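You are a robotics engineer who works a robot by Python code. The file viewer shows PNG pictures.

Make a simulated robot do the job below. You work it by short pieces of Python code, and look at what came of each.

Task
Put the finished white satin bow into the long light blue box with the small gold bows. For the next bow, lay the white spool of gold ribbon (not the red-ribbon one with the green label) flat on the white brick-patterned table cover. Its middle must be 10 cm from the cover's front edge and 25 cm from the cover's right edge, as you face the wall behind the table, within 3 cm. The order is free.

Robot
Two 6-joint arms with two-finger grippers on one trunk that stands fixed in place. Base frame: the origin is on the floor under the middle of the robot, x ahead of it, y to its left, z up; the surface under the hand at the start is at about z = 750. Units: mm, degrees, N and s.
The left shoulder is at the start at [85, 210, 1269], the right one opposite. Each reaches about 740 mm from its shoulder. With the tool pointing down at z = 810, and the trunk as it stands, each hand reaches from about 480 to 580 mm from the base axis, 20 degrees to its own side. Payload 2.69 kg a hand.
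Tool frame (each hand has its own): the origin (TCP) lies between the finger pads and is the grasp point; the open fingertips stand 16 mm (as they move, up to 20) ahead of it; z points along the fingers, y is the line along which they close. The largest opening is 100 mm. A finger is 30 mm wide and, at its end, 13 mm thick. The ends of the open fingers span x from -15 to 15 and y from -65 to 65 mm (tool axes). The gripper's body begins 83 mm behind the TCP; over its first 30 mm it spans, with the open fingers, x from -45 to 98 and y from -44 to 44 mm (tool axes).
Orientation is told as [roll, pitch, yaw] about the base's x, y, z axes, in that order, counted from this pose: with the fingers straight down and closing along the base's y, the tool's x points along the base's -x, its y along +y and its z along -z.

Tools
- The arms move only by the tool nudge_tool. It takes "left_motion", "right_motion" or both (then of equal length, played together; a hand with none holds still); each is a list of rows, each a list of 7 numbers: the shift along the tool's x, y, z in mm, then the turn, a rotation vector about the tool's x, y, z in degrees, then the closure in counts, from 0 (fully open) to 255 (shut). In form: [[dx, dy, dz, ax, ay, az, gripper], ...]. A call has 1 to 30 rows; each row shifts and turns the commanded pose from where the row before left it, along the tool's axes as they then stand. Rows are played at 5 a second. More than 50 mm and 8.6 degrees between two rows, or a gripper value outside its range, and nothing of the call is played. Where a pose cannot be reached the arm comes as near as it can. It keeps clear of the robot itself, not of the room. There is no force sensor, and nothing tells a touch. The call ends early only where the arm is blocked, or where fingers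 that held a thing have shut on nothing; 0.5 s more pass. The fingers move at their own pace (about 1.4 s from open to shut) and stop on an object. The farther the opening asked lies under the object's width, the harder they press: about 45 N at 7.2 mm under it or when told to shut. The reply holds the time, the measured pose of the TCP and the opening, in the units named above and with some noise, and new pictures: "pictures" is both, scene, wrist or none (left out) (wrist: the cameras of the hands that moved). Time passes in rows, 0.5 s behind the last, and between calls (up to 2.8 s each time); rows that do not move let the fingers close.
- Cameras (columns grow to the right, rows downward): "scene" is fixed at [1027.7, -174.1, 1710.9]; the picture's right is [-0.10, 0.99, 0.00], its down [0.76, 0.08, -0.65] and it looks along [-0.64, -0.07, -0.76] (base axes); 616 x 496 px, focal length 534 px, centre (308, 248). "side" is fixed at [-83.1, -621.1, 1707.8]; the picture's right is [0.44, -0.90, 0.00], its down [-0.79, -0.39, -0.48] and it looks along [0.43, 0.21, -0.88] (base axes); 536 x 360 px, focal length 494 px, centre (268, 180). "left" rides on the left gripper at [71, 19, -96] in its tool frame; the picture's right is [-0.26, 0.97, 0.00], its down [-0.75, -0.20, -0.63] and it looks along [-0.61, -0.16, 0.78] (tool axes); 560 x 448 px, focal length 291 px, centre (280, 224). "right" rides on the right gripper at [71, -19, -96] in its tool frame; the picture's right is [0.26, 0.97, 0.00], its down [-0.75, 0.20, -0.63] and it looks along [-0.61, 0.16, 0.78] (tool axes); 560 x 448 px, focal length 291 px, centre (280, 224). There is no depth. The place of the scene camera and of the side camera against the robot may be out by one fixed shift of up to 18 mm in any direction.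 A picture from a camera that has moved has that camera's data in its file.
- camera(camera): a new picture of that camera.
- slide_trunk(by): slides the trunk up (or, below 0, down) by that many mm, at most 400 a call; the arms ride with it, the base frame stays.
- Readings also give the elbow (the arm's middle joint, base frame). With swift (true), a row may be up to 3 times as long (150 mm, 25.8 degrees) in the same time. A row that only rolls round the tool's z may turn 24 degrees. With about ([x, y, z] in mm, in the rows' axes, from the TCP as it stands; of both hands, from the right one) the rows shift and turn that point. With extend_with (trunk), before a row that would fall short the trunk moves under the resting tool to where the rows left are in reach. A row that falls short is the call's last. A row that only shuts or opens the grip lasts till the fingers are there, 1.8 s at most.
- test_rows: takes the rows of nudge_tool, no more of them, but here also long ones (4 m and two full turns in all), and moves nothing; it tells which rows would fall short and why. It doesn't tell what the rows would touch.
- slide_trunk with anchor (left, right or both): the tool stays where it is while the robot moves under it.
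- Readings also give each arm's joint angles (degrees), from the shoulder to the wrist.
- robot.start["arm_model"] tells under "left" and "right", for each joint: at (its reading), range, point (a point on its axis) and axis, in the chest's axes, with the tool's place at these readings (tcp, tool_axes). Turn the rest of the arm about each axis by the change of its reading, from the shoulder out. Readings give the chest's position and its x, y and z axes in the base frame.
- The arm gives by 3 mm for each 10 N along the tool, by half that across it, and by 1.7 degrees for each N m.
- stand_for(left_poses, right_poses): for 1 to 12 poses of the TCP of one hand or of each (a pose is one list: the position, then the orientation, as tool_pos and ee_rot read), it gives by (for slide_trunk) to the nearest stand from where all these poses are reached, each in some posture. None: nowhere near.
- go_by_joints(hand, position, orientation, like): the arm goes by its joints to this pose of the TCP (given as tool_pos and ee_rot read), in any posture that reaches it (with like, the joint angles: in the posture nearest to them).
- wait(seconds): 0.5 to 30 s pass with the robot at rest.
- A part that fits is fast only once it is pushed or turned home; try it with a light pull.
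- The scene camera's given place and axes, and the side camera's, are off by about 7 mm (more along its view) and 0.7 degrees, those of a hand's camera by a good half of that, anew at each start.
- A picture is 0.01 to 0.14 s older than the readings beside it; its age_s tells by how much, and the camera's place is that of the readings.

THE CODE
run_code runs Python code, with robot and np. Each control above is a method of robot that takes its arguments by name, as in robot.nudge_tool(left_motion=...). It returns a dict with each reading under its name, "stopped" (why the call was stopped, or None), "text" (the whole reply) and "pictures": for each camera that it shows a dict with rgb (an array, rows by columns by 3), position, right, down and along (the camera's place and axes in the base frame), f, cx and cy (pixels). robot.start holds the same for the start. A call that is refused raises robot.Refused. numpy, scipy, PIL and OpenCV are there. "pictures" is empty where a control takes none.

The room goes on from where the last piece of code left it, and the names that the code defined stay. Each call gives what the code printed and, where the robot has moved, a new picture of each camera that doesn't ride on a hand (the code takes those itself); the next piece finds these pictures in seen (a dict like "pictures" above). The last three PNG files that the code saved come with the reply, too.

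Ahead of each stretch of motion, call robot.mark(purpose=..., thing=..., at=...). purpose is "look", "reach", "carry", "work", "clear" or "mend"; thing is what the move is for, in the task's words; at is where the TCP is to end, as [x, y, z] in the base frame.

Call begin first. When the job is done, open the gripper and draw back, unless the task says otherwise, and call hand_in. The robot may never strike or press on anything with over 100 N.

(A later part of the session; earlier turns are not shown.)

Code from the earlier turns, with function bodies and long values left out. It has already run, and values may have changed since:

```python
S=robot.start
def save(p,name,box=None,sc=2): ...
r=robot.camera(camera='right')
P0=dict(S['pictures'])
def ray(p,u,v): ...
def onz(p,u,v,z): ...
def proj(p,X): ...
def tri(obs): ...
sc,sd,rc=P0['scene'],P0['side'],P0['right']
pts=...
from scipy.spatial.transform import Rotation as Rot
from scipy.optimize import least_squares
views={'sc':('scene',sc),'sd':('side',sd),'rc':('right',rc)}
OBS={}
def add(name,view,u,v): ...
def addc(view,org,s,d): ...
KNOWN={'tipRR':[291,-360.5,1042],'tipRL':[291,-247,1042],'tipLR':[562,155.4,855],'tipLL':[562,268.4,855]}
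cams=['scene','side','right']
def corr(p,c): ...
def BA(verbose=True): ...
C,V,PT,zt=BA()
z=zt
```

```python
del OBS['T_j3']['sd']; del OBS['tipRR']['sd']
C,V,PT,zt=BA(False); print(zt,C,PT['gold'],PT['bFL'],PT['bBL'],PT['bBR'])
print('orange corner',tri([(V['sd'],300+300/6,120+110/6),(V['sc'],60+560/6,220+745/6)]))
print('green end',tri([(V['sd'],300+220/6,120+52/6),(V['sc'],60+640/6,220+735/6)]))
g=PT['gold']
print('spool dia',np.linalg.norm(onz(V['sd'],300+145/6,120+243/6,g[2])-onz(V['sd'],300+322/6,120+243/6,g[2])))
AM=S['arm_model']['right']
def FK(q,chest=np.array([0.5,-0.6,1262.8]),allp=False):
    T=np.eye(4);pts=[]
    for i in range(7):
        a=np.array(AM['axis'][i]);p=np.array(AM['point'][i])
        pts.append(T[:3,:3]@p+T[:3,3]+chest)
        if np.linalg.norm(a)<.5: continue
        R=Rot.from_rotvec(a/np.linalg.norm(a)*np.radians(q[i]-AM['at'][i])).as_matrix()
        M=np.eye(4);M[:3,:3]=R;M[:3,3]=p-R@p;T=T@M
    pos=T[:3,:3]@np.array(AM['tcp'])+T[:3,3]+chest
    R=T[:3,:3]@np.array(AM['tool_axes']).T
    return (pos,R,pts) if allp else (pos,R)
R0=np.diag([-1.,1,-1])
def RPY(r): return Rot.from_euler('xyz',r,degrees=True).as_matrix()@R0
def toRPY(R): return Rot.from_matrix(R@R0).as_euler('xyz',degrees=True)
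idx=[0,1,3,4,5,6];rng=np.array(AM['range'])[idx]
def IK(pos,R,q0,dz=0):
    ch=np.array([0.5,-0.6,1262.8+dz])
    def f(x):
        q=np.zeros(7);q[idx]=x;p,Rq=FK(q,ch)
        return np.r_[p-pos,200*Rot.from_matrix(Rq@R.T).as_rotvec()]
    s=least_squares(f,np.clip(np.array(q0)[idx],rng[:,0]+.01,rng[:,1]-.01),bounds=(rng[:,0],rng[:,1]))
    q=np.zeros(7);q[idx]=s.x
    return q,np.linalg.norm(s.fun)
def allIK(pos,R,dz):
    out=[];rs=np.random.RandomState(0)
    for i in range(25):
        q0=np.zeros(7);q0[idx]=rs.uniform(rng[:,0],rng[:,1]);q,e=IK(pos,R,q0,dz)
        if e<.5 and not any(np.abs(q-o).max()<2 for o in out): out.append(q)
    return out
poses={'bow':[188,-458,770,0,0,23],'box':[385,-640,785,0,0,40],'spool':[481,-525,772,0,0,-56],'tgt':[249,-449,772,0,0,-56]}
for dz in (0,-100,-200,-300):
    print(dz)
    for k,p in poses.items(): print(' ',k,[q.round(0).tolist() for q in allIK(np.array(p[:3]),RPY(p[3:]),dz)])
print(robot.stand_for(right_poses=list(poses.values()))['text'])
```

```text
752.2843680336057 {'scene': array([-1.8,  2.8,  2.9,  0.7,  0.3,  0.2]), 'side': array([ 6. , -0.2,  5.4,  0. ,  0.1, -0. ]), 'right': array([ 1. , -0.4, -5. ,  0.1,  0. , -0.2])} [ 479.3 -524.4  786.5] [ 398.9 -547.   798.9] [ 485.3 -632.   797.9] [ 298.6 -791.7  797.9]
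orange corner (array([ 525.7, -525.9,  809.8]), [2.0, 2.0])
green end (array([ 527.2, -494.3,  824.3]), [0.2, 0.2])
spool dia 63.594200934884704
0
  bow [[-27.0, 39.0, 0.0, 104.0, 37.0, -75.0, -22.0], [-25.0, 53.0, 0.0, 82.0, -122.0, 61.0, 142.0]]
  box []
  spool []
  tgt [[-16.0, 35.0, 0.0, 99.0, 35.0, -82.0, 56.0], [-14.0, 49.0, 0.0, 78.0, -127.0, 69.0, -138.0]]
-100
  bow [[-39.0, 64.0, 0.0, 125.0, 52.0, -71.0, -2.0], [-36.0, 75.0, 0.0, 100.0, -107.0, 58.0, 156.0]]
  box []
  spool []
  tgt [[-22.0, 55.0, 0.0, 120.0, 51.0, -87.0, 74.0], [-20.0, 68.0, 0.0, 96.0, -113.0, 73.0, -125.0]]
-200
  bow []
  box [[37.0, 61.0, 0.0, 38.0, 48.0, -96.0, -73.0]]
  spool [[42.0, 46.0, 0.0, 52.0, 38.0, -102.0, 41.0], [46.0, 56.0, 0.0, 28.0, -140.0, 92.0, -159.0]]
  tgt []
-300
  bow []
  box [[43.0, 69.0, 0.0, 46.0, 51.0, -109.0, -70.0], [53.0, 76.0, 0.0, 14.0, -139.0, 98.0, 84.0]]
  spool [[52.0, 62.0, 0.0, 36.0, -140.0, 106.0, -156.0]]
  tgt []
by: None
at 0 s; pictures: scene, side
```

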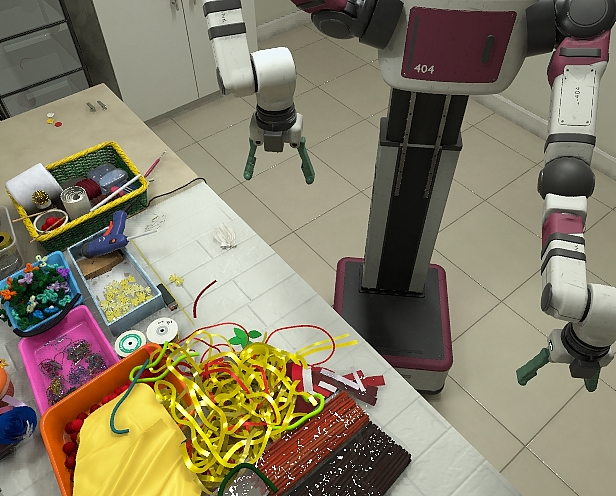

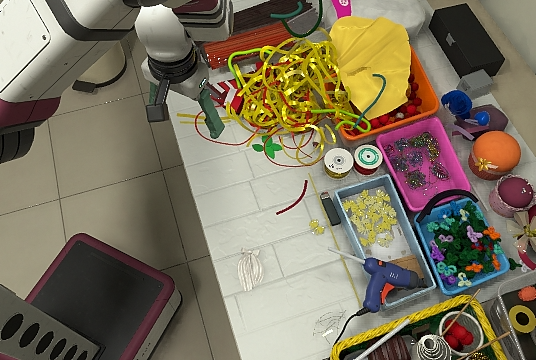

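```python
qA=[-20,60,0,100,45,-80,0];qB=[-20,70,0,80,-120,70,-60]
def chk(p,dz,q0=qA):
    q,e=IK(np.array(p[:3],float),RPY(p[3:]),q0,dz);return q[idx].round(0).tolist(),round(e,1)
tests={'bow':[188,-458,770,0,0,23],'bow up':[200,-465,830,0,0,23],'bow pre':[188,-458,900,0,0,23],'box':[385,-640,785,0,0,40],'box up':[385,-640,840,0,0,40],'spool':[481,-525,772,0,0,-56],'tgt':[249,-449,772,0,0,-56],'tgt up':[249,-449,850,0,0,-56]}
for dz in (-100,-130,-150,-170,-190):
    print(dz)
    for k,p in tests.items(): print('  ',k,chk(p,dz))
```

```text
-100
   bow ([-39.0, 64.0, 125.0, 52.0, -71.0, -2.0], np.float64(0.0))
   bow up ([-58.0, 104.0, 129.0, 60.0, -38.0, 20.0], np.float64(6.7))
   bow pre ([-42.0, 106.0, 135.0, 74.0, -60.0, 20.0], np.float64(59.8))
   box ([38.0, 53.0, 22.0, 43.0, -76.0, -80.0], np.float64(13.4))
   box up ([43.0, 57.0, 22.0, 42.0, -85.0, -80.0], np.float64(2.4))
   spool ([49.0, 39.0, 19.0, 31.0, -76.0, 30.0], np.float64(5.6))
   tgt ([-22.0, 55.0, 120.0, 51.0, -87.0, 74.0], np.float64(0.0))
   tgt up ([-37.0, 94.0, 131.0, 70.0, -59.0, 92.0], np.float64(0.0))
-130
   bow ([-46.0, 80.0, 130.0, 57.0, -60.0, 7.0], np.float64(0.0))
   bow up ([-51.0, 105.0, 131.0, 67.0, -47.0, 18.0], np.float64(29.5))
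   bow pre ([-34.0, 110.0, 133.0, 88.0, -65.0, 16.0], np.float64(75.5))
   box ([41.0, 55.0, 22.0, 43.0, -81.0, -80.0], np.float64(6.9))
   box up ([39.0, 60.0, 34.0, 46.0, -93.0, -75.0], np.float64(0.0))
   spool ([46.0, 41.0, 30.0, 32.0, -86.0, 33.0], np.float64(0.0))
   tgt ([-25.0, 66.0, 125.0, 58.0, -82.0, 81.0], np.float64(0.0))
   tgt up ([-39.0, 107.0, 131.0, 78.0, -52.0, 95.0], np.float64(15.2))
-150
   bow ([-62.0, 103.0, 131.0, 53.0, -36.0, 24.0], np.float64(1.7))
   bow up ([-46.0, 106.0, 131.0, 74.0, -52.0, 16.0], np.float64(43.0))
   bow pre ([-29.0, 113.0, 132.0, 96.0, -69.0, 13.0], np.float64(84.0))
   box ([42.0, 56.0, 22.0, 43.0, -84.0, -80.0], np.float64(3.3))
   box up ([37.0, 62.0, 40.0, 49.0, -96.0, -72.0], np.float64(0.0))
   spool ([43.0, 42.0, 40.0, 34.0, -92.0, 37.0], np.float64(0.0))
   tgt ([-28.0, 74.0, 128.0, 63.0, -77.0, 85.0], np.float64(0.0))
   tgt up ([-35.0, 109.0, 131.0, 84.0, -56.0, 94.0], np.float64(25.8))
-170
   bow ([-58.0, 103.0, 132.0, 56.0, -42.0, 23.0], np.float64(18.2))
   bow up ([-41.0, 108.0, 131.0, 81.0, -57.0, 14.0], np.float64(54.9))
   bow pre ([-24.0, 115.0, 130.0, 102.0, -73.0, 10.0], np.float64(91.2))
   box ([44.0, 58.0, 22.0, 42.0, -87.0, -81.0], np.float64(0.2))
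   box up ([37.0, 64.0, 43.0, 50.0, -100.0, -71.0], np.float64(0.0))
   spool ([42.0, 44.0, 46.0, 36.0, -97.0, 39.0], np.float64(0.0))
   tgt ([-33.0, 86.0, 130.0, 68.0, -67.0, 90.0], np.float64(0.0))
   tgt up ([-30.0, 111.0, 130.0, 90.0, -60.0, 92.0], np.float64(35.0))
-190
   bow ([-53.0, 103.0, 134.0, 61.0, -48.0, 23.0], np.float64(33.5))
   bow up ([-36.0, 111.0, 129.0, 89.0, -61.0, 11.0], np.float64(65.2))
   bow pre ([-19.0, 117.0, 129.0, 108.0, -77.0, 9.0], np.float64(97.1))
   box ([38.0, 60.0, 36.0, 47.0, -94.0, -74.0], np.float64(0.0))
   box up ([38.0, 65.0, 45.0, 51.0, -102.0, -70.0], np.float64(0.0))
   spool ([42.0, 45.0, 50.0, 37.0, -100.0, 41.0], np.float64(0.0))
   tgt ([-43.0, 106.0, 131.0, 73.0, -48.0, 96.0], np.float64(4.4))
   tgt up ([-26.0, 113.0, 129.0, 96.0, -64.0, 90.0], np.float64(42.9))
at 0 s; pictures: none, as the robot has not moved
```

```python
for dz in (0,-40,-70,-90):
    print(dz)
    for k,p in {'bow':[188,-458,770,0,0,23],'bow up':[195,-462,830,0,0,23],'bow pre':[188,-458,870,0,0,23]}.items(): print('  ',k,chk(p,dz))
    for l in (5,10,15,20):
        print('  lean',l,'box',chk([385,-640,790,-l,0,40],dz),'box2',chk([385,-640,790,0,-l,-50],dz))
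        print('        spool',chk([480,-525,772,0,-l,-56],dz),'tgt',chk([249,-449,772,0,-l,-56],dz),chk([249,-449,830,0,-l,-56],dz))
print(RPY([-10,0,40])[:,2]*100,RPY([0,-10,-56])[:,2]*100)
```

```text
0
   bow ([-27.0, 39.0, 104.0, 37.0, -75.0, -22.0], np.float64(0.0))
   bow up ([-32.0, 52.0, 116.0, 46.0, -77.0, -12.0], np.float64(0.0))
   bow pre ([-39.0, 64.0, 125.0, 52.0, -71.0, -2.0], np.float64(0.0))
  lean 5 box ([30.0, 45.0, 21.0, 42.0, -57.0, -78.0], np.float64(31.4)) box2 ([30.0, 45.0, 21.0, 42.0, -57.0, 12.0], np.float64(31.4))
        spool ([40.0, 32.0, 18.0, 27.0, -56.0, 33.0], np.float64(28.5)) tgt ([-18.0, 33.0, 101.0, 28.0, -80.0, 57.0], np.float64(0.0)) ([-21.0, 42.0, 115.0, 35.0, -86.0, 66.0], np.float64(0.0))
  lean 10 box ([30.0, 45.0, 20.0, 41.0, -53.0, -77.0], np.float64(21.0)) box2 ([30.0, 45.0, 20.0, 41.0, -53.0, 13.0], np.float64(21.0))
        spool ([40.0, 31.0, 17.0, 24.0, -52.0, 35.0], np.float64(19.1)) tgt ([-19.0, 29.0, 103.0, 20.0, -77.0, 58.0], np.float64(0.0)) ([-23.0, 38.0, 116.0, 27.0, -85.0, 66.0], np.float64(0.0))
  lean 15 box ([29.0, 44.0, 20.0, 41.0, -49.0, -77.0], np.float64(11.0)) box2 ([29.0, 44.0, 20.0, 41.0, -49.0, 13.0], np.float64(11.0))
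        spool ([39.0, 29.0, 16.0, 20.0, -48.0, 38.0], np.float64(10.5)) tgt ([-21.0, 26.0, 103.0, 13.0, -74.0, 58.0], np.float64(0.0)) ([-24.0, 34.0, 117.0, 19.0, -84.0, 65.0], np.float64(0.0))
  lean 20 box ([29.0, 43.0, 20.0, 39.0, -44.0, -76.0], np.float64(1.5)) box2 ([29.0, 43.0, 20.0, 39.0, -44.0, 14.0], np.float64(1.5))
        spool ([39.0, 28.0, 15.0, 14.0, -44.0, 42.0], np.float64(2.7)) tgt ([-22.0, 23.0, 103.0, 5.0, -70.0, 59.0], np.float64(0.0)) ([-25.0, 29.0, 118.0, 10.0, -81.0, 63.0], np.float64(0.0))
-40
   bow ([-31.0, 46.0, 113.0, 42.0, -77.0, -15.0], np.float64(0.0))
   bow up ([-37.0, 64.0, 124.0, 53.0, -72.0, -3.0], np.float64(0.0))
   bow pre ([-51.0, 88.0, 131.0, 57.0, -52.0, 12.0], np.float64(0.0))
  lean 5 box ([33.0, 48.0, 21.0, 43.0, -64.0, -79.0], np.float64(17.1)) box2 ([33.0, 48.0, 21.0, 43.0, -64.0, 11.0], np.float64(17.1))
        spool ([43.0, 34.0, 18.0, 28.0, -63.0, 32.0], np.float64(12.8)) tgt ([-20.0, 38.0, 111.0, 33.0, -85.0, 63.0], np.float64(0.0)) ([-24.0, 51.0, 123.0, 43.0, -87.0, 74.0], np.float64(0.0))
  lean 10 box ([33.0, 48.0, 21.0, 42.0, -60.0, -78.0], np.float64(6.0)) box2 ([33.0, 48.0, 21.0, 42.0, -60.0, 12.0], np.float64(6.0))
        spool ([43.0, 33.0, 17.0, 25.0, -60.0, 34.0], np.float64(2.8)) tgt ([-22.0, 35.0, 112.0, 25.0, -83.0, 63.0], np.float64(0.0)) ([-25.0, 47.0, 125.0, 34.0, -88.0, 74.0], np.float64(0.0))
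  lean 15 box ([23.0, 48.0, 37.0, 41.0, -61.0, -69.0], np.float64(0.0)) box2 ([23.0, 48.0, 37.0, 41.0, -61.0, 21.0], np.float64(0.0))
        spool ([33.0, 32.0, 37.0, 20.0, -64.0, 42.0], np.float64(0.0)) tgt ([-23.0, 31.0, 113.0, 17.0, -81.0, 62.0], np.float64(0.0)) ([-26.0, 42.0, 126.0, 25.0, -88.0, 72.0], np.float64(0.0))
  lean 20 box ([15.0, 48.0, 50.0, 38.0, -59.0, -62.0], np.float64(0.0)) box2 ([15.0, 48.0, 50.0, 38.0, -59.0, 28.0], np.float64(0.0))
        spool ([28.0, 31.0, 46.0, 15.0, -64.0, 47.0], np.float64(0.0)) tgt ([-24.0, 27.0, 113.0, 9.0, -78.0, 62.0], np.float64(0.0)) ([-26.0, 36.0, 126.0, 15.0, -87.0, 69.0], np.float64(0.0))
-70
   bow ([-34.0, 54.0, 120.0, 47.0, -76.0, -9.0], np.float64(0.0))
   bow up ([-44.0, 79.0, 128.0, 58.0, -61.0, 6.0], np.float64(0.0))
   bow pre ([-58.0, 103.0, 132.0, 56.0, -42.0, 23.0], np.float64(18.2))
  lean 5 box ([36.0, 51.0, 21.0, 43.0, -69.0, -79.0], np.float64(8.0)) box2 ([36.0, 51.0, 21.0, 43.0, -69.0, 11.0], np.float64(8.0))
        spool ([46.0, 36.0, 18.0, 28.0, -68.0, 31.0], np.float64(2.7)) tgt ([-22.0, 44.0, 117.0, 37.0, -87.0, 68.0], np.float64(0.0)) ([-27.0, 61.0, 128.0, 49.0, -84.0, 81.0], np.float64(0.0))
  lean 10 box ([27.0, 51.0, 36.0, 44.0, -70.0, -72.0], np.float64(0.0)) box2 ([27.0, 51.0, 36.0, 44.0, -70.0, 18.0], np.float64(0.0))
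        spool ([35.0, 35.0, 40.0, 26.0, -74.0, 40.0], np.float64(0.0)) tgt ([-23.0, 40.0, 119.0, 29.0, -87.0, 68.0], np.float64(0.0)) ([-27.0, 56.0, 130.0, 40.0, -87.0, 81.0], np.float64(0.0))
  lean 15 box ([17.0, 52.0, 51.0, 43.0, -68.0, -63.0], np.float64(0.0)) box2 ([17.0, 52.0, 51.0, 43.0, -68.0, 27.0], np.float64(0.0))
        spool ([30.0, 34.0, 50.0, 21.0, -74.0, 45.0], np.float64(0.0)) tgt ([-24.0, 36.0, 120.0, 20.0, -85.0, 66.0], np.float64(0.0)) ([-28.0, 50.0, 132.0, 30.0, -89.0, 79.0], np.float64(0.0))
  lean 20 box ([12.0, 51.0, 60.0, 40.0, -65.0, -57.0], np.float64(0.0)) box2 ([12.0, 51.0, 60.0, 40.0, -65.0, 33.0], np.float64(0.0))
        spool ([26.0, 33.0, 56.0, 16.0, -72.0, 49.0], np.float64(0.0)) tgt ([-25.0, 31.0, 120.0, 12.0, -83.0, 65.0], np.float64(0.0)) ([-28.0, 43.0, 133.0, 20.0, -91.0, 75.0], np.float64(0.0))
-90
   bow ([-37.0, 61.0, 123.0, 50.0, -73.0, -4.0], np.float64(0.0))
   bow up ([-60.0, 102.0, 130.0, 57.0, -38.0, 21.0], np.float64(0.0))
   bow pre ([-53.0, 103.0, 134.0, 61.0, -48.0, 23.0], np.float64(33.5))
  lean 5 box ([37.0, 52.0, 21.0, 43.0, -72.0, -80.0], np.float64(2.7)) box2 ([37.0, 52.0, 21.0, 43.0, -72.0, 10.0], np.float64(2.7))
        spool ([41.0, 38.0, 33.0, 29.0, -78.0, 36.0], np.float64(0.0)) tgt ([-23.0, 49.0, 121.0, 41.0, -88.0, 73.0], np.float64(0.0)) ([-29.0, 70.0, 131.0, 54.0, -80.0, 87.0], np.float64(0.0))
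  lean 10 box ([23.0, 54.0, 46.0, 46.0, -75.0, -67.0], np.float64(0.0)) box2 ([23.0, 54.0, 46.0, 46.0, -75.0, 23.0], np.float64(0.0))
        spool ([33.0, 37.0, 48.0, 27.0, -80.0, 42.0], np.float64(0.0)) tgt ([-24.0, 45.0, 123.0, 32.0, -88.0, 72.0], np.float64(0.0)) ([-30.0, 65.0, 134.0, 45.0, -83.0, 87.0], np.float64(0.0))
  lean 15 box ([15.0, 54.0, 57.0, 45.0, -72.0, -60.0], np.float64(0.0)) box2 ([15.0, 54.0, 57.0, 45.0, -72.0, 30.0], np.float64(0.0))
        spool ([28.0, 36.0, 56.0, 23.0, -79.0, 46.0], np.float64(0.0)) tgt ([-25.0, 40.0, 124.0, 23.0, -88.0, 70.0], np.float64(0.0)) ([-30.0, 58.0, 135.0, 35.0, -87.0, 85.0], np.float64(0.0))
  lean 20 box ([10.0, 54.0, 65.0, 42.0, -68.0, -54.0], np.float64(0.0)) box2 ([10.0, 54.0, 65.0, 42.0, -68.0, 36.0], np.float64(0.0))
        spool ([25.0, 34.0, 62.0, 18.0, -77.0, 49.0], np.float64(0.0)) tgt ([-26.0, 35.0, 125.0, 14.0, -86.0, 68.0], np.float64(0.0)) ([-29.0, 50.0, 136.0, 25.0, -91.0, 81.0], np.float64(0.0))
[ 11.2 -13.3 -98.5] [  9.7 -14.4 -98.5]
at 0 s; pictures: none, as the robot has not moved
```

```python
q0=np.array(S['right_joint angles'])
for zz in (880,890,900):
    q1,e=IK(np.array([192,-457,zz]),RPY([0,0,23]),qA,0);print(zz,q1,e)
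q1,e=IK(np.array([192,-457,890]),RPY([0,0,23]),qA,0)
for t in np.linspace(0,1,11):
    p,R,pp=FK(q0+(q1-q0)*t,allp=True);print(round(t,1),p,R[:,2]*100,pp[3])
# staying in the present posture
for yaw in (23,-157):
    q=q0.copy();print('yaw',yaw)
    for t in np.linspace(0,1,11):
        q,e=IK(np.array([291,-304,1056.])*(1-t)+t*np.array([192,-457,890]),RPY([0,0,yaw*t]),q,0);print('  ',q,round(e,1))
```

```text
880 [-39.6  67.9   0.  126.6  53.8 -69.7   0.6] 5.879282683554592e-13
890 [-41.9  72.7   0.  128.2  55.5 -66.2   3.5] 2.0365194106228593e-13
900 [-44.8  78.5   0.  129.5  56.9 -61.5   6.8] 2.841693865787984e-13
0.0 [ 290.8 -304.2 1057.7] [  -0.1   -0.  -100. ] [ 183.6 -389.1 1457.6]
0.1 [ 322.4 -270.7 1063.3] [ 14.8  22.9 -96.2] [ 167.6 -416.6 1439. ]
0.2 [ 361.1 -261.1 1078.1] [ 33.6  35.8 -87.1] [ 149.5 -440.6 1417.8]
0.3 [ 397.7 -277.9 1092.8] [ 52.2  37.3 -76.7] [ 129.7 -461.  1394.3]
0.4 [ 423.2 -317.2 1098.8] [ 66.7  28.7 -68.8] [ 108.4 -477.2 1369.1]
0.5 [ 430.6 -370.1 1090.1] [ 73.9  13.7 -65.9] [  85.9 -489.1 1342.5]
0.6 [ 415.9 -424.6 1064.5] [ 72.2  -2.6 -69.1] [  62.6 -496.4 1314.9]
0.7 [ 379.6 -468.1 1024.5] [ 61.7 -15.1 -77.2] [  38.9 -499.1 1286.8]
0.8 [ 325.4 -490.8  976.3] [ 44.1 -19.8 -87.5] [  15.2 -497.1 1258.7]
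0.9 [ 260.2 -487.   928.5] [ 22.4 -14.5 -96.4] [  -8.1 -490.4 1231. ]
1.0 [ 192. -457.  890.] [   0.   -0. -100.] [ -30.6 -479.1 1204.1]
yaw 23
   [ -35.3  145.8    0.   125.3  -58.    30.1 -155.9] 0.0
   [ -38.4  141.9    0.   124.7  -64.5   29.7 -155.9] 0.0
   [ -41.7  138.3    0.   123.7  -70.2   29.1 -156.8] 0.0
   [ -45.3  135.     0.   122.3  -74.8   28.2 -158.9] 0.0
   [ -49.3  132.4    0.   120.4  -78.1   26.6 -162.2] 0.0
   [ -54.   130.6    0.   118.1  -79.7   23.8 -166.7] 0.0
   [ -59.7  130.1    0.   115.4  -79.8   19.6 -172. ] 0.6
   [ -66.   132.1    0.   113.3  -82.7   13.3 -172. ] 5.0
   [ -66.   126.9    0.   112.6  -89.8   14.5 -172. ] 15.5
   [ -66.   121.7    0.   111.9  -97.    15.6 -172. ] 27.6
   [ -66.   116.5    0.   111.3 -104.2   16.6 -172. ] 39.6
yaw -157
   [ -35.3  145.8    0.   125.3  -58.    30.1 -155.9] 0.0
   [ -38.4  141.9    0.   124.7  -64.5   29.7 -137.9] 0.0
   [ -41.7  138.3    0.   123.7  -70.2   29.1 -120.8] 0.0
   [ -45.3  135.     0.   122.3  -74.8   28.2 -104.9] 0.0
   [-49.3 132.4   0.  120.4 -78.1  26.6 -90.2] 0.0
   [-54.  130.6   0.  118.1 -79.7  23.8 -76.7] 0.0
   [-59.7 129.9   0.  115.3 -79.2  19.7 -64.8] 0.0
   [-66.  129.8   0.  112.1 -75.6  14.6 -55.4] 0.4
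   [-66.  122.9   0.  110.2 -77.   16.7 -44.9] 12.0
   [-66.  116.    0.  108.  -77.9  18.4 -35. ] 22.8
   [-66.  109.4   0.  105.5 -78.5  19.7 -25.4] 33.0
at 0 s; pictures: none, as the robot has not moved
```

```python
robot.mark(purpose='reach',thing='white satin bow',at=[190,-458,772])
r=robot.go_by_joints(hand='right',position=[192,-457,890],orientation=[0,0,23],like=[float(v) for v in q1])
print(r['text'])
p1=robot.camera(camera='right')['pictures']['right'];save(p1,'a.png',sc=2.5)
print({a:b for a,b in p1.items() if a!='rgb'})
```

```text
time_s: 3.8
left_tool_pos: [562.5, 211.6, 869.5]
left_ee_rot: [0.0, 0.0, 0.1]
left_width: 100.1
left_joint angles: [50.8, 4.1, 0.0, 41.8, 8.7, -90.3, 10.3]
left_elbow: [321.8, 193.8, 1101.5]
right_tool_pos: [192.8, -456.6, 890.0]
right_ee_rot: [0.1, 0.2, 23.1]
right_width: 100.1
right_joint angles: [-42.0, 73.2, 0.0, 128.2, 55.7, -66.0, 3.6]
right_elbow: [-32.0, -481.9, 1206.4]
trunk travel left (down, up): [-820.0, 120.0]
chest position: [0.5, -0.8, 1263.0]
chest axes: [[1.0, 0.0, -0.0001], [0.0, 1.0, 0.0002], [0.0001, -0.0002, 1.0]]
{'position': array([ 136.2, -501.8,  984.3]), 'right': array([-0.6,  0.8,  0. ]), 'down': array([0.6, 0.5, 0.6]), 'along': array([ 0.5,  0.4, -0.8]), 'f': 291.3, 'cx': 280.0, 'cy': 224.0, 'age_s': 0.043}
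at 4 s; pictures: scene, side, a.png
```

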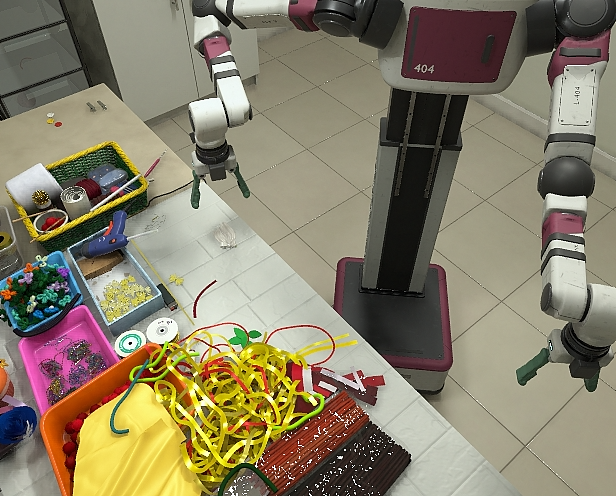

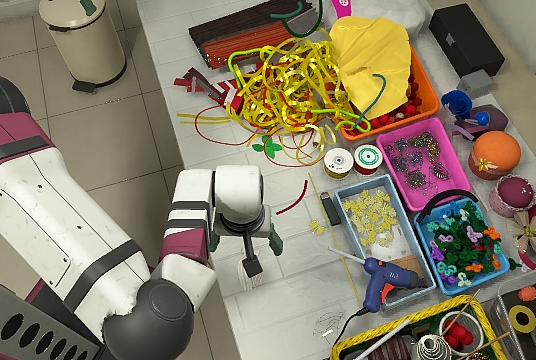

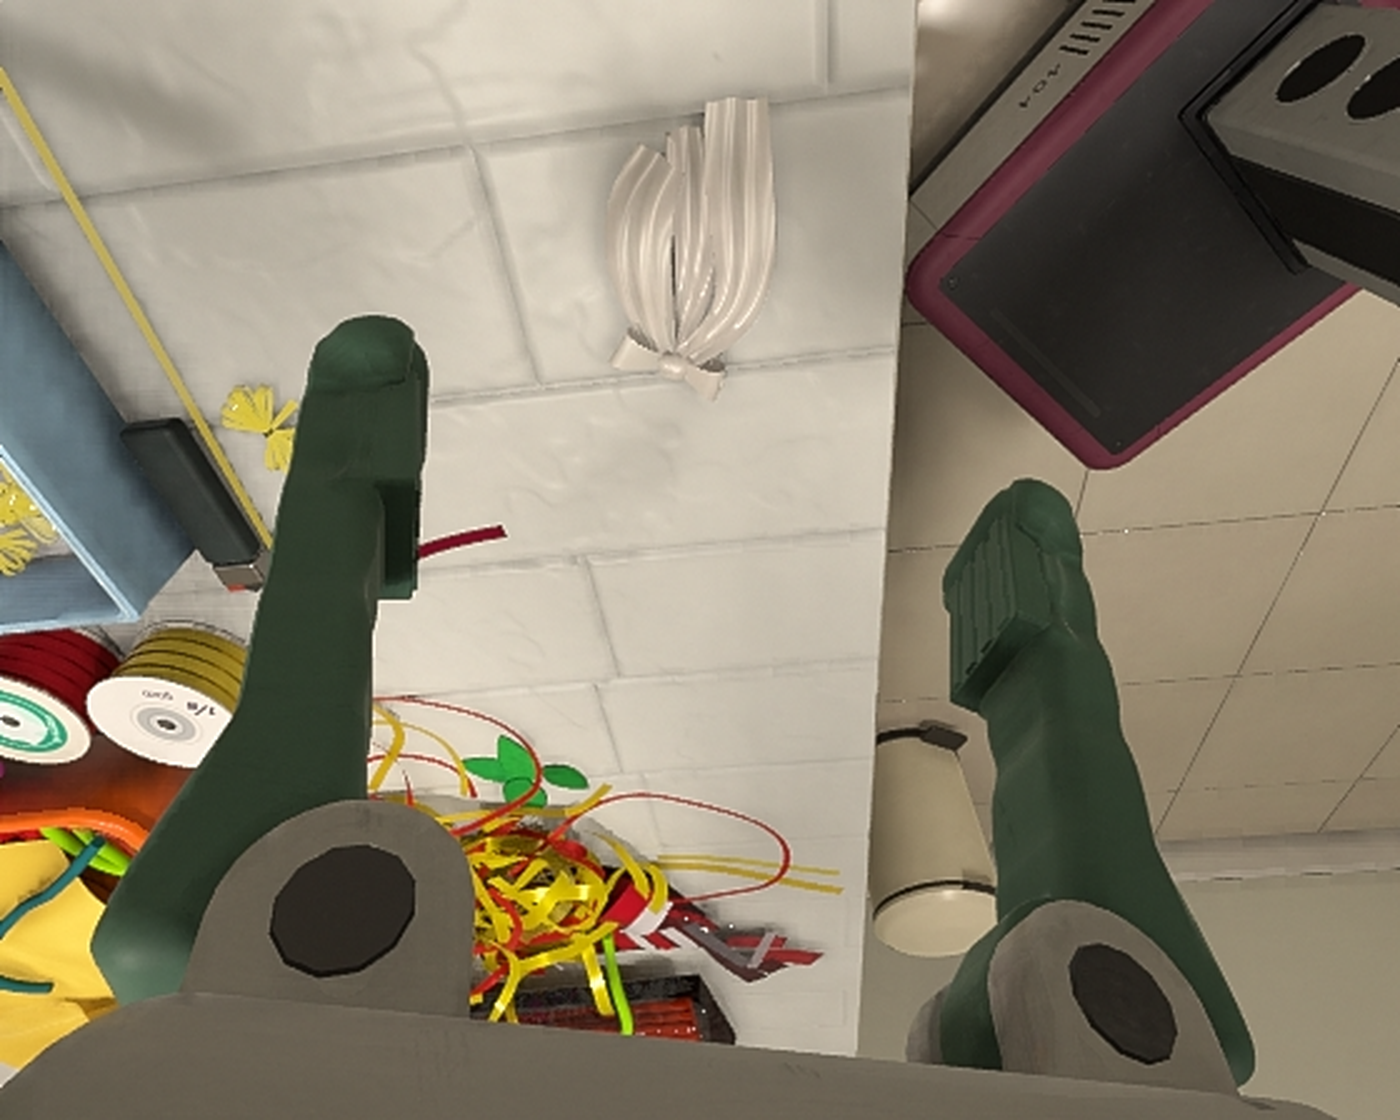

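```python
views['p1']=('right',p1)
addc('p1',(0,0),2.5,{'gold':(168,725),'red':(10,721),'bFL':(137,620),'pipe1':(505,531),'sbow':(268,433),'T_j1':(471,148),'T_j2':(540,384),'T_j3':(585,560),'T_y1':(842,889),'T_y2':(838,873),'leaf':(588,784),'knot':(675,366)})
addc('sd',(200,220),7,{'knot':(345,220)});addc('sc',(130,160),7,{'knot':(685,603)})
C,V,PT,zt=BA()
r=robot.slide_trunk(by=-70);print(r['text'])
p2=robot.camera(camera='right')['pictures']['right'];save(p2,'a.png',sc=2.5)
```

```text
{'scene': array([ 1.2, -0.7, -4.6,  0.4, -0. ,  0. ]), 'side': array([ 8.6, -1.5,  0.5,  0. ,  0.2, -0.5]), 'right': array([ 0.7,  0.7, -5.8, -0.1, -0.1, -0.6])} shift [ 3.2 -2.1  1.8] zt 750.0 cost 18.64537602730017
gold [ 484.7 -527.3  786.1] {'sc': [0.3, 0.1], 'sd': [-0.1, 0.1], 'rc': [-0.2, -0.0], 'p1': [-0.4, 0.0]}
red [ 521.9 -581.4  788.3] {'sc': [0.1, 0.1], 'sd': [0.1, 0.1], 'rc': [-0.2, -0.1], 'p1': [0.1, 0.2]}
bFL [ 404.1 -550.3  799.2] {'sc': [0.0, 0.2], 'sd': [-0.5, -0.7], 'rc': [-0.4, -0.4], 'p1': [-0.2, -0.4]}
bBL [ 491.4 -635.7  798.5] {'sc': [-0.2, -0.1], 'sd': [-0.1, 0.2], 'rc': [0.3, 0.4]}
bBR [ 304.7 -797.6  797.8] {'sc': [-0.3, -0.0], 'sd': [-0.2, 0.0]}
pipe1 [ 323.7 -456.   751.1] {'sc': [-0.0, 0.2], 'rc': [-0.4, 0.1], 'sd': [-0.7, 0.2], 'p1': [-0.2, 0.2]}
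pipe2 [ 426.  -479.7  751.8] {'sc': [0.1, -0.0], 'sd': [0.1, 0.0]}
sbow [ 333.7 -545.6  755.4] {'sc': [-0.1, -0.3], 'sd': [0.3, -0.4], 'rc': [-0.2, 0.3], 'p1': [0.7, -0.5]}
stick [ 266.7 -589.9  841.2] {'sc': [0.4, -0.0], 'sd': [0.3, 0.0]}
T_strip [ 444.8 -477.   750.2] {'sc': [-0.0, 0.6], 'sd': [-0.2, 0.5]}
T_j1 [ 207.2 -531.2  750. ] {'sc': [-0.4, -0.0], 'sd': [0.2, 0.2], 'p1': [0.4, 0.2]}
T_j2 [ 258.7 -478.1  749.9] {'sc': [0.3, -0.2], 'sd': [0.2, -0.3], 'p1': [-0.1, -0.2]}
T_j3 [ 317.4 -421.2  749.7] {'sc': [-0.4, -0.3], 'rc': [0.2, 0.0], 'p1': [0.1, 0.5]}
T_y1 [ 449.1 -133.   750. ] {'sd': [-0.0, 0.0], 'sc': [0.1, 0.2], 'rc': [-0.4, -0.9], 'p1': [0.1, 0.7]}
T_y2 [ 434.6 -150.3  749.9] {'sd': [0.0, -0.1], 'sc': [-0.3, 0.2], 'rc': [0.1, -0.4], 'p1': [0.6, 0.4]}
leaf [ 450.6 -332.1  751.6] {'sd': [-0.1, -0.7], 'sc': [-0.3, 0.1], 'rc': [-0.3, -1.2], 'p1': [0.6, 0.1]}
tipRR [ 292.8 -364.1 1040.9] {'sc': [0.6, -0.4]}
tipRL [ 292.  -246.8 1040.9] {'sc': [-0.0, -0.3]}
tipLR [564.1 154.1 853.4] {'sc': [0.3, -0.5]}
tipLL [564.3 271.6 855.1] {'sc': [-0.4, -0.3]}
knot [ 221.7 -446.   755.8] {'p1': [-0.2, 0.3], 'sd': [0.5, 0.5], 'sc': [1.6, -0.1]}
time_s: 5.2
left_tool_pos: [562.1, 212.0, 799.0]
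left_ee_rot: [0.0, 0.0, 0.1]
left_width: 100.1
left_joint angles: [50.8, 4.1, 0.0, 41.8, 8.7, -90.3, 10.4]
left_elbow: [317.4, 194.3, 1031.3]
right_tool_pos: [191.3, -456.8, 820.7]
right_ee_rot: [0.0, 0.2, 23.1]
right_width: 100.1
right_joint angles: [-41.9, 73.2, 0.0, 128.1, 55.8, -66.0, 3.5]
right_elbow: [-31.8, -479.8, 1136.2]
trunk travel left (down, up): [-750.0, 190.0]
chest position: [0.4, -0.0, 1192.2]
chest axes: [[1.0, 0.0, -0.0001], [0.0, 1.0, 0.0], [0.0001, 0.0, 1.0]]
at 5 s; pictures: scene, side, a.png
```

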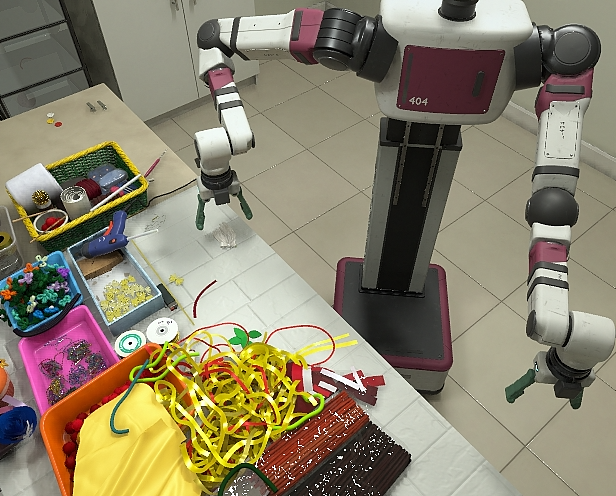

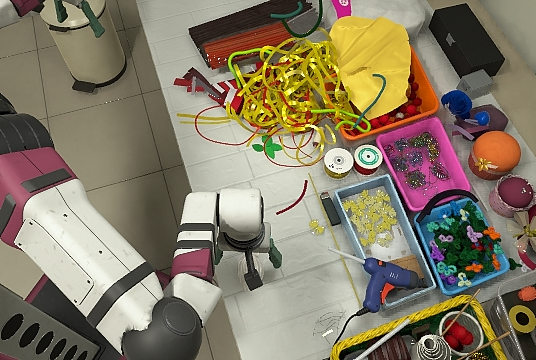

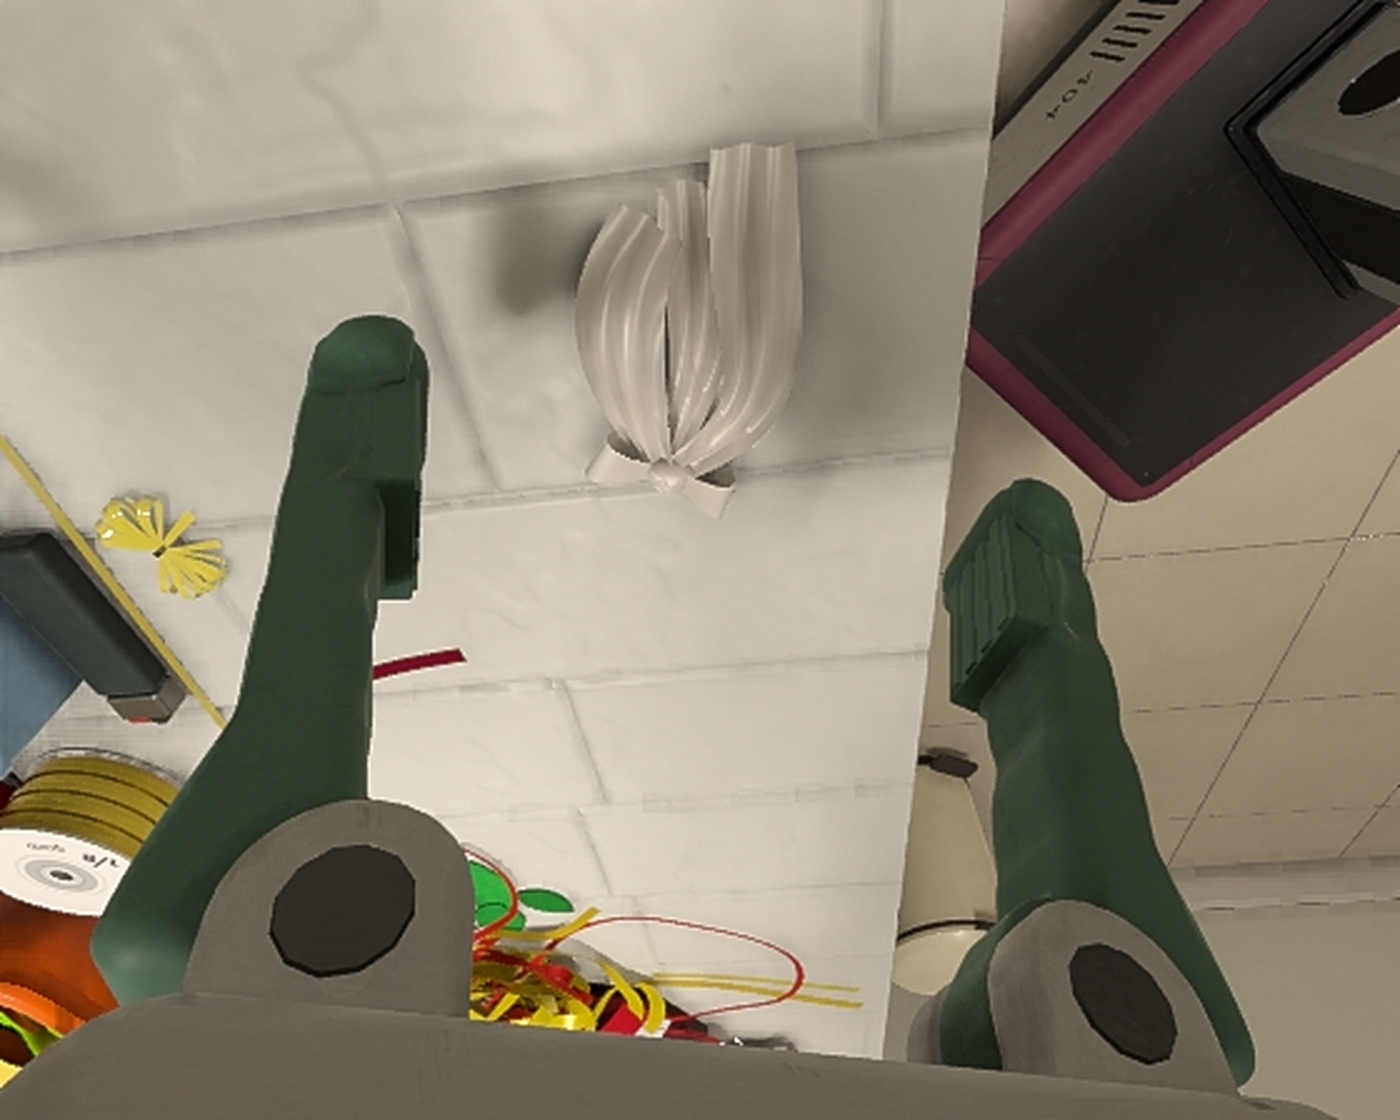

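```python
views['p2']=('right',p2)
addc('p2',(0,0),2.5,{'gold':(62,876),'pipe1':(464,654),'sbow':(160,551),'T_j1':(393,204),'T_j2':(497,493),'T_j3':(559,682),'T_y1':(861,1005),'T_y2':(858,991),'leaf':(573,908),'knot':(668,476),'tail1':(796,144),'tail2':(711,150),'tail3':(623,205),'loopL':(585,478),'loopR':(720,518),'loopR2':(735,485),'loopL2':(609,442)})
addc('p1',(0,0),2.5,{'tail1':(767,98),'tail2':(706,102),'tail3':(641,144),'loopL':(611,364),'loopR':(715,401),'loopR2':(726,373),'loopL2':(628,335)})
C,V,PT,zt=BA()
s2=dict(seen)
save(s2['scene'],'a.png',(180,170,280,260),10)
save(s2['side'],'b.png',(210,210,310,300),10)
save(p2,'c.png',(200,40,360,230),6)
for uv in [(577,300),(580,350),(600,410),(803,300),(797,370),(770,425),(800,200)]: print(uv,onz(V['p2'],uv[0]/2.5,uv[1]/2.5,zt+4))
```

```text
{'scene': array([ 1.9,  0.7, -3.6,  0.4,  0. , -0.1]), 'side': array([ 9.3, -1.3,  2.1,  0. ,  0.1, -0.6]), 'right': array([ 0.5,  2.4, -4.5,  0.2,  0.1, -0.5])} shift [ 3.7 -1.8  0.5] zt 748.1 cost 27.267220417499235
gold [ 484.7 -526.   783.9] {'sc': [0.4, 0.2], 'sd': [-0.1, 0.1], 'rc': [-0.2, 0.1], 'p1': [-0.3, -0.0], 'p2': [-0.1, -0.0]}
red [ 521.9 -580.1  785.9] {'sc': [0.1, 0.1], 'sd': [0.1, 0.2], 'rc': [-0.3, 0.1], 'p1': [0.1, 0.2]}
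bFL [ 404.2 -549.   797.5] {'sc': [0.0, 0.2], 'sd': [-0.5, -0.8], 'rc': [-0.5, -0.2], 'p1': [-0.1, -0.5]}
bBL [ 491.5 -634.4  796.1] {'sc': [-0.1, -0.1], 'sd': [-0.1, 0.3], 'rc': [0.2, 0.6]}
bBR [ 305.1 -796.6  795.5] {'sc': [-0.3, -0.0], 'sd': [-0.2, 0.0]}
pipe1 [ 323.5 -454.6  749.2] {'sc': [0.1, 0.2], 'rc': [-0.2, 0.2], 'sd': [-0.8, 0.2], 'p1': [0.2, -0.3], 'p2': [-0.7, 0.3]}
pipe2 [ 426.  -478.4  749.7] {'sc': [0.1, -0.0], 'sd': [0.1, 0.0]}
sbow [ 333.7 -544.4  754.1] {'sc': [-0.1, -0.4], 'sd': [0.4, -0.5], 'rc': [-0.5, 0.6], 'p1': [0.7, -0.6], 'p2': [0.2, -0.0]}
stick [ 266.8 -588.9  839.2] {'sc': [0.4, -0.0], 'sd': [0.3, 0.0]}
T_strip [ 444.7 -475.6  748.4] {'sc': [-0.0, 0.5], 'sd': [-0.1, 0.5]}
T_j1 [ 207.  -530.6  748.1] {'sc': [-0.6, -0.1], 'sd': [0.4, 0.3], 'p1': [0.2, -1.1], 'p2': [0.3, 1.9]}
T_j2 [ 259.1 -476.9  748.1] {'sc': [0.3, -0.1], 'sd': [0.2, -0.5], 'p1': [-0.1, -0.5], 'p2': [0.1, 0.0]}
T_j3 [ 317.4 -420.3  747.7] {'sc': [-0.6, -0.3], 'rc': [-0.2, 0.1], 'p1': [-0.0, -0.2], 'p2': [0.4, 1.0]}
T_y1 [ 448.5 -131.5  748.2] {'sd': [-0.1, 0.1], 'sc': [0.1, 0.2], 'rc': [-0.5, -1.3], 'p1': [0.5, 0.7], 'p2': [-0.4, 0.1]}
T_y2 [ 434.2 -148.7  748.2] {'sd': [-0.0, -0.1], 'sc': [-0.2, 0.3], 'rc': [-0.0, -0.6], 'p1': [0.9, 0.5], 'p2': [-0.3, -0.3]}
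leaf [ 450.3 -330.7  749.7] {'sd': [-0.1, -0.7], 'sc': [-0.3, 0.1], 'rc': [-0.4, -1.3], 'p1': [0.8, 0.1], 'p2': [-0.1, -0.0]}
tipRR [ 293.5 -363.2 1040.2] {'sc': [0.5, -0.5]}
tipRL [ 292.4 -246.1 1040.3] {'sc': [-0.1, -0.4]}
tipLR [564.2 154.8 853.7] {'sc': [0.1, -0.4]}
tipLL [564.1 272.4 855.3] {'sc': [-0.5, -0.3]}
knot [ 221.7 -444.5  753.9] {'p1': [0.2, -0.3], 'sd': [0.4, 0.3], 'sc': [1.7, -0.0], 'p2': [-0.3, 0.4]}
tail1 [ 143.9 -469.3  740.7] {'p2': [-0.9, 0.3], 'p1': [1.8, -0.4]}
tail2 [ 156.7 -482.5  736.2] {'p2': [-0.6, 0.0], 'p1': [0.9, -0.0]}
tail3 [ 177.3 -491.5  739.4] {'p2': [-0.3, -0.1], 'p1': [0.5, 0.1]}
loopL [ 233.3 -462.7  758.1] {'p2': [-0.0, -0.0], 'p1': [0.1, 0.0]}
loopR [ 223.  -425.6  754.9] {'p2': [-0.4, 0.0], 'p1': [0.5, -0.0]}
loopR2 [ 213.1 -428.5  752.9] {'p2': [-0.5, 0.0], 'p1': [0.7, -0.0]}
loopL2 [ 223.2 -462.8  753.1] {'p2': [-0.4, -0.1], 'p1': [0.5, 0.1]}
(577, 300) [ 197.4 -488.9  752.1]
(580, 350) [ 207.1 -481.8  752.1]
(600, 410) [ 217.4 -469.3  752.1]
(803, 300) [ 165.  -448.2  752.1]
(797, 370) [ 178.3 -437.6  752.1]
(770, 425) [ 193.6 -432.7  752.1]
(800, 200) [ 150.  -463.3  752.1]
at 5 s; pictures: a.png, b.png, c.png
```

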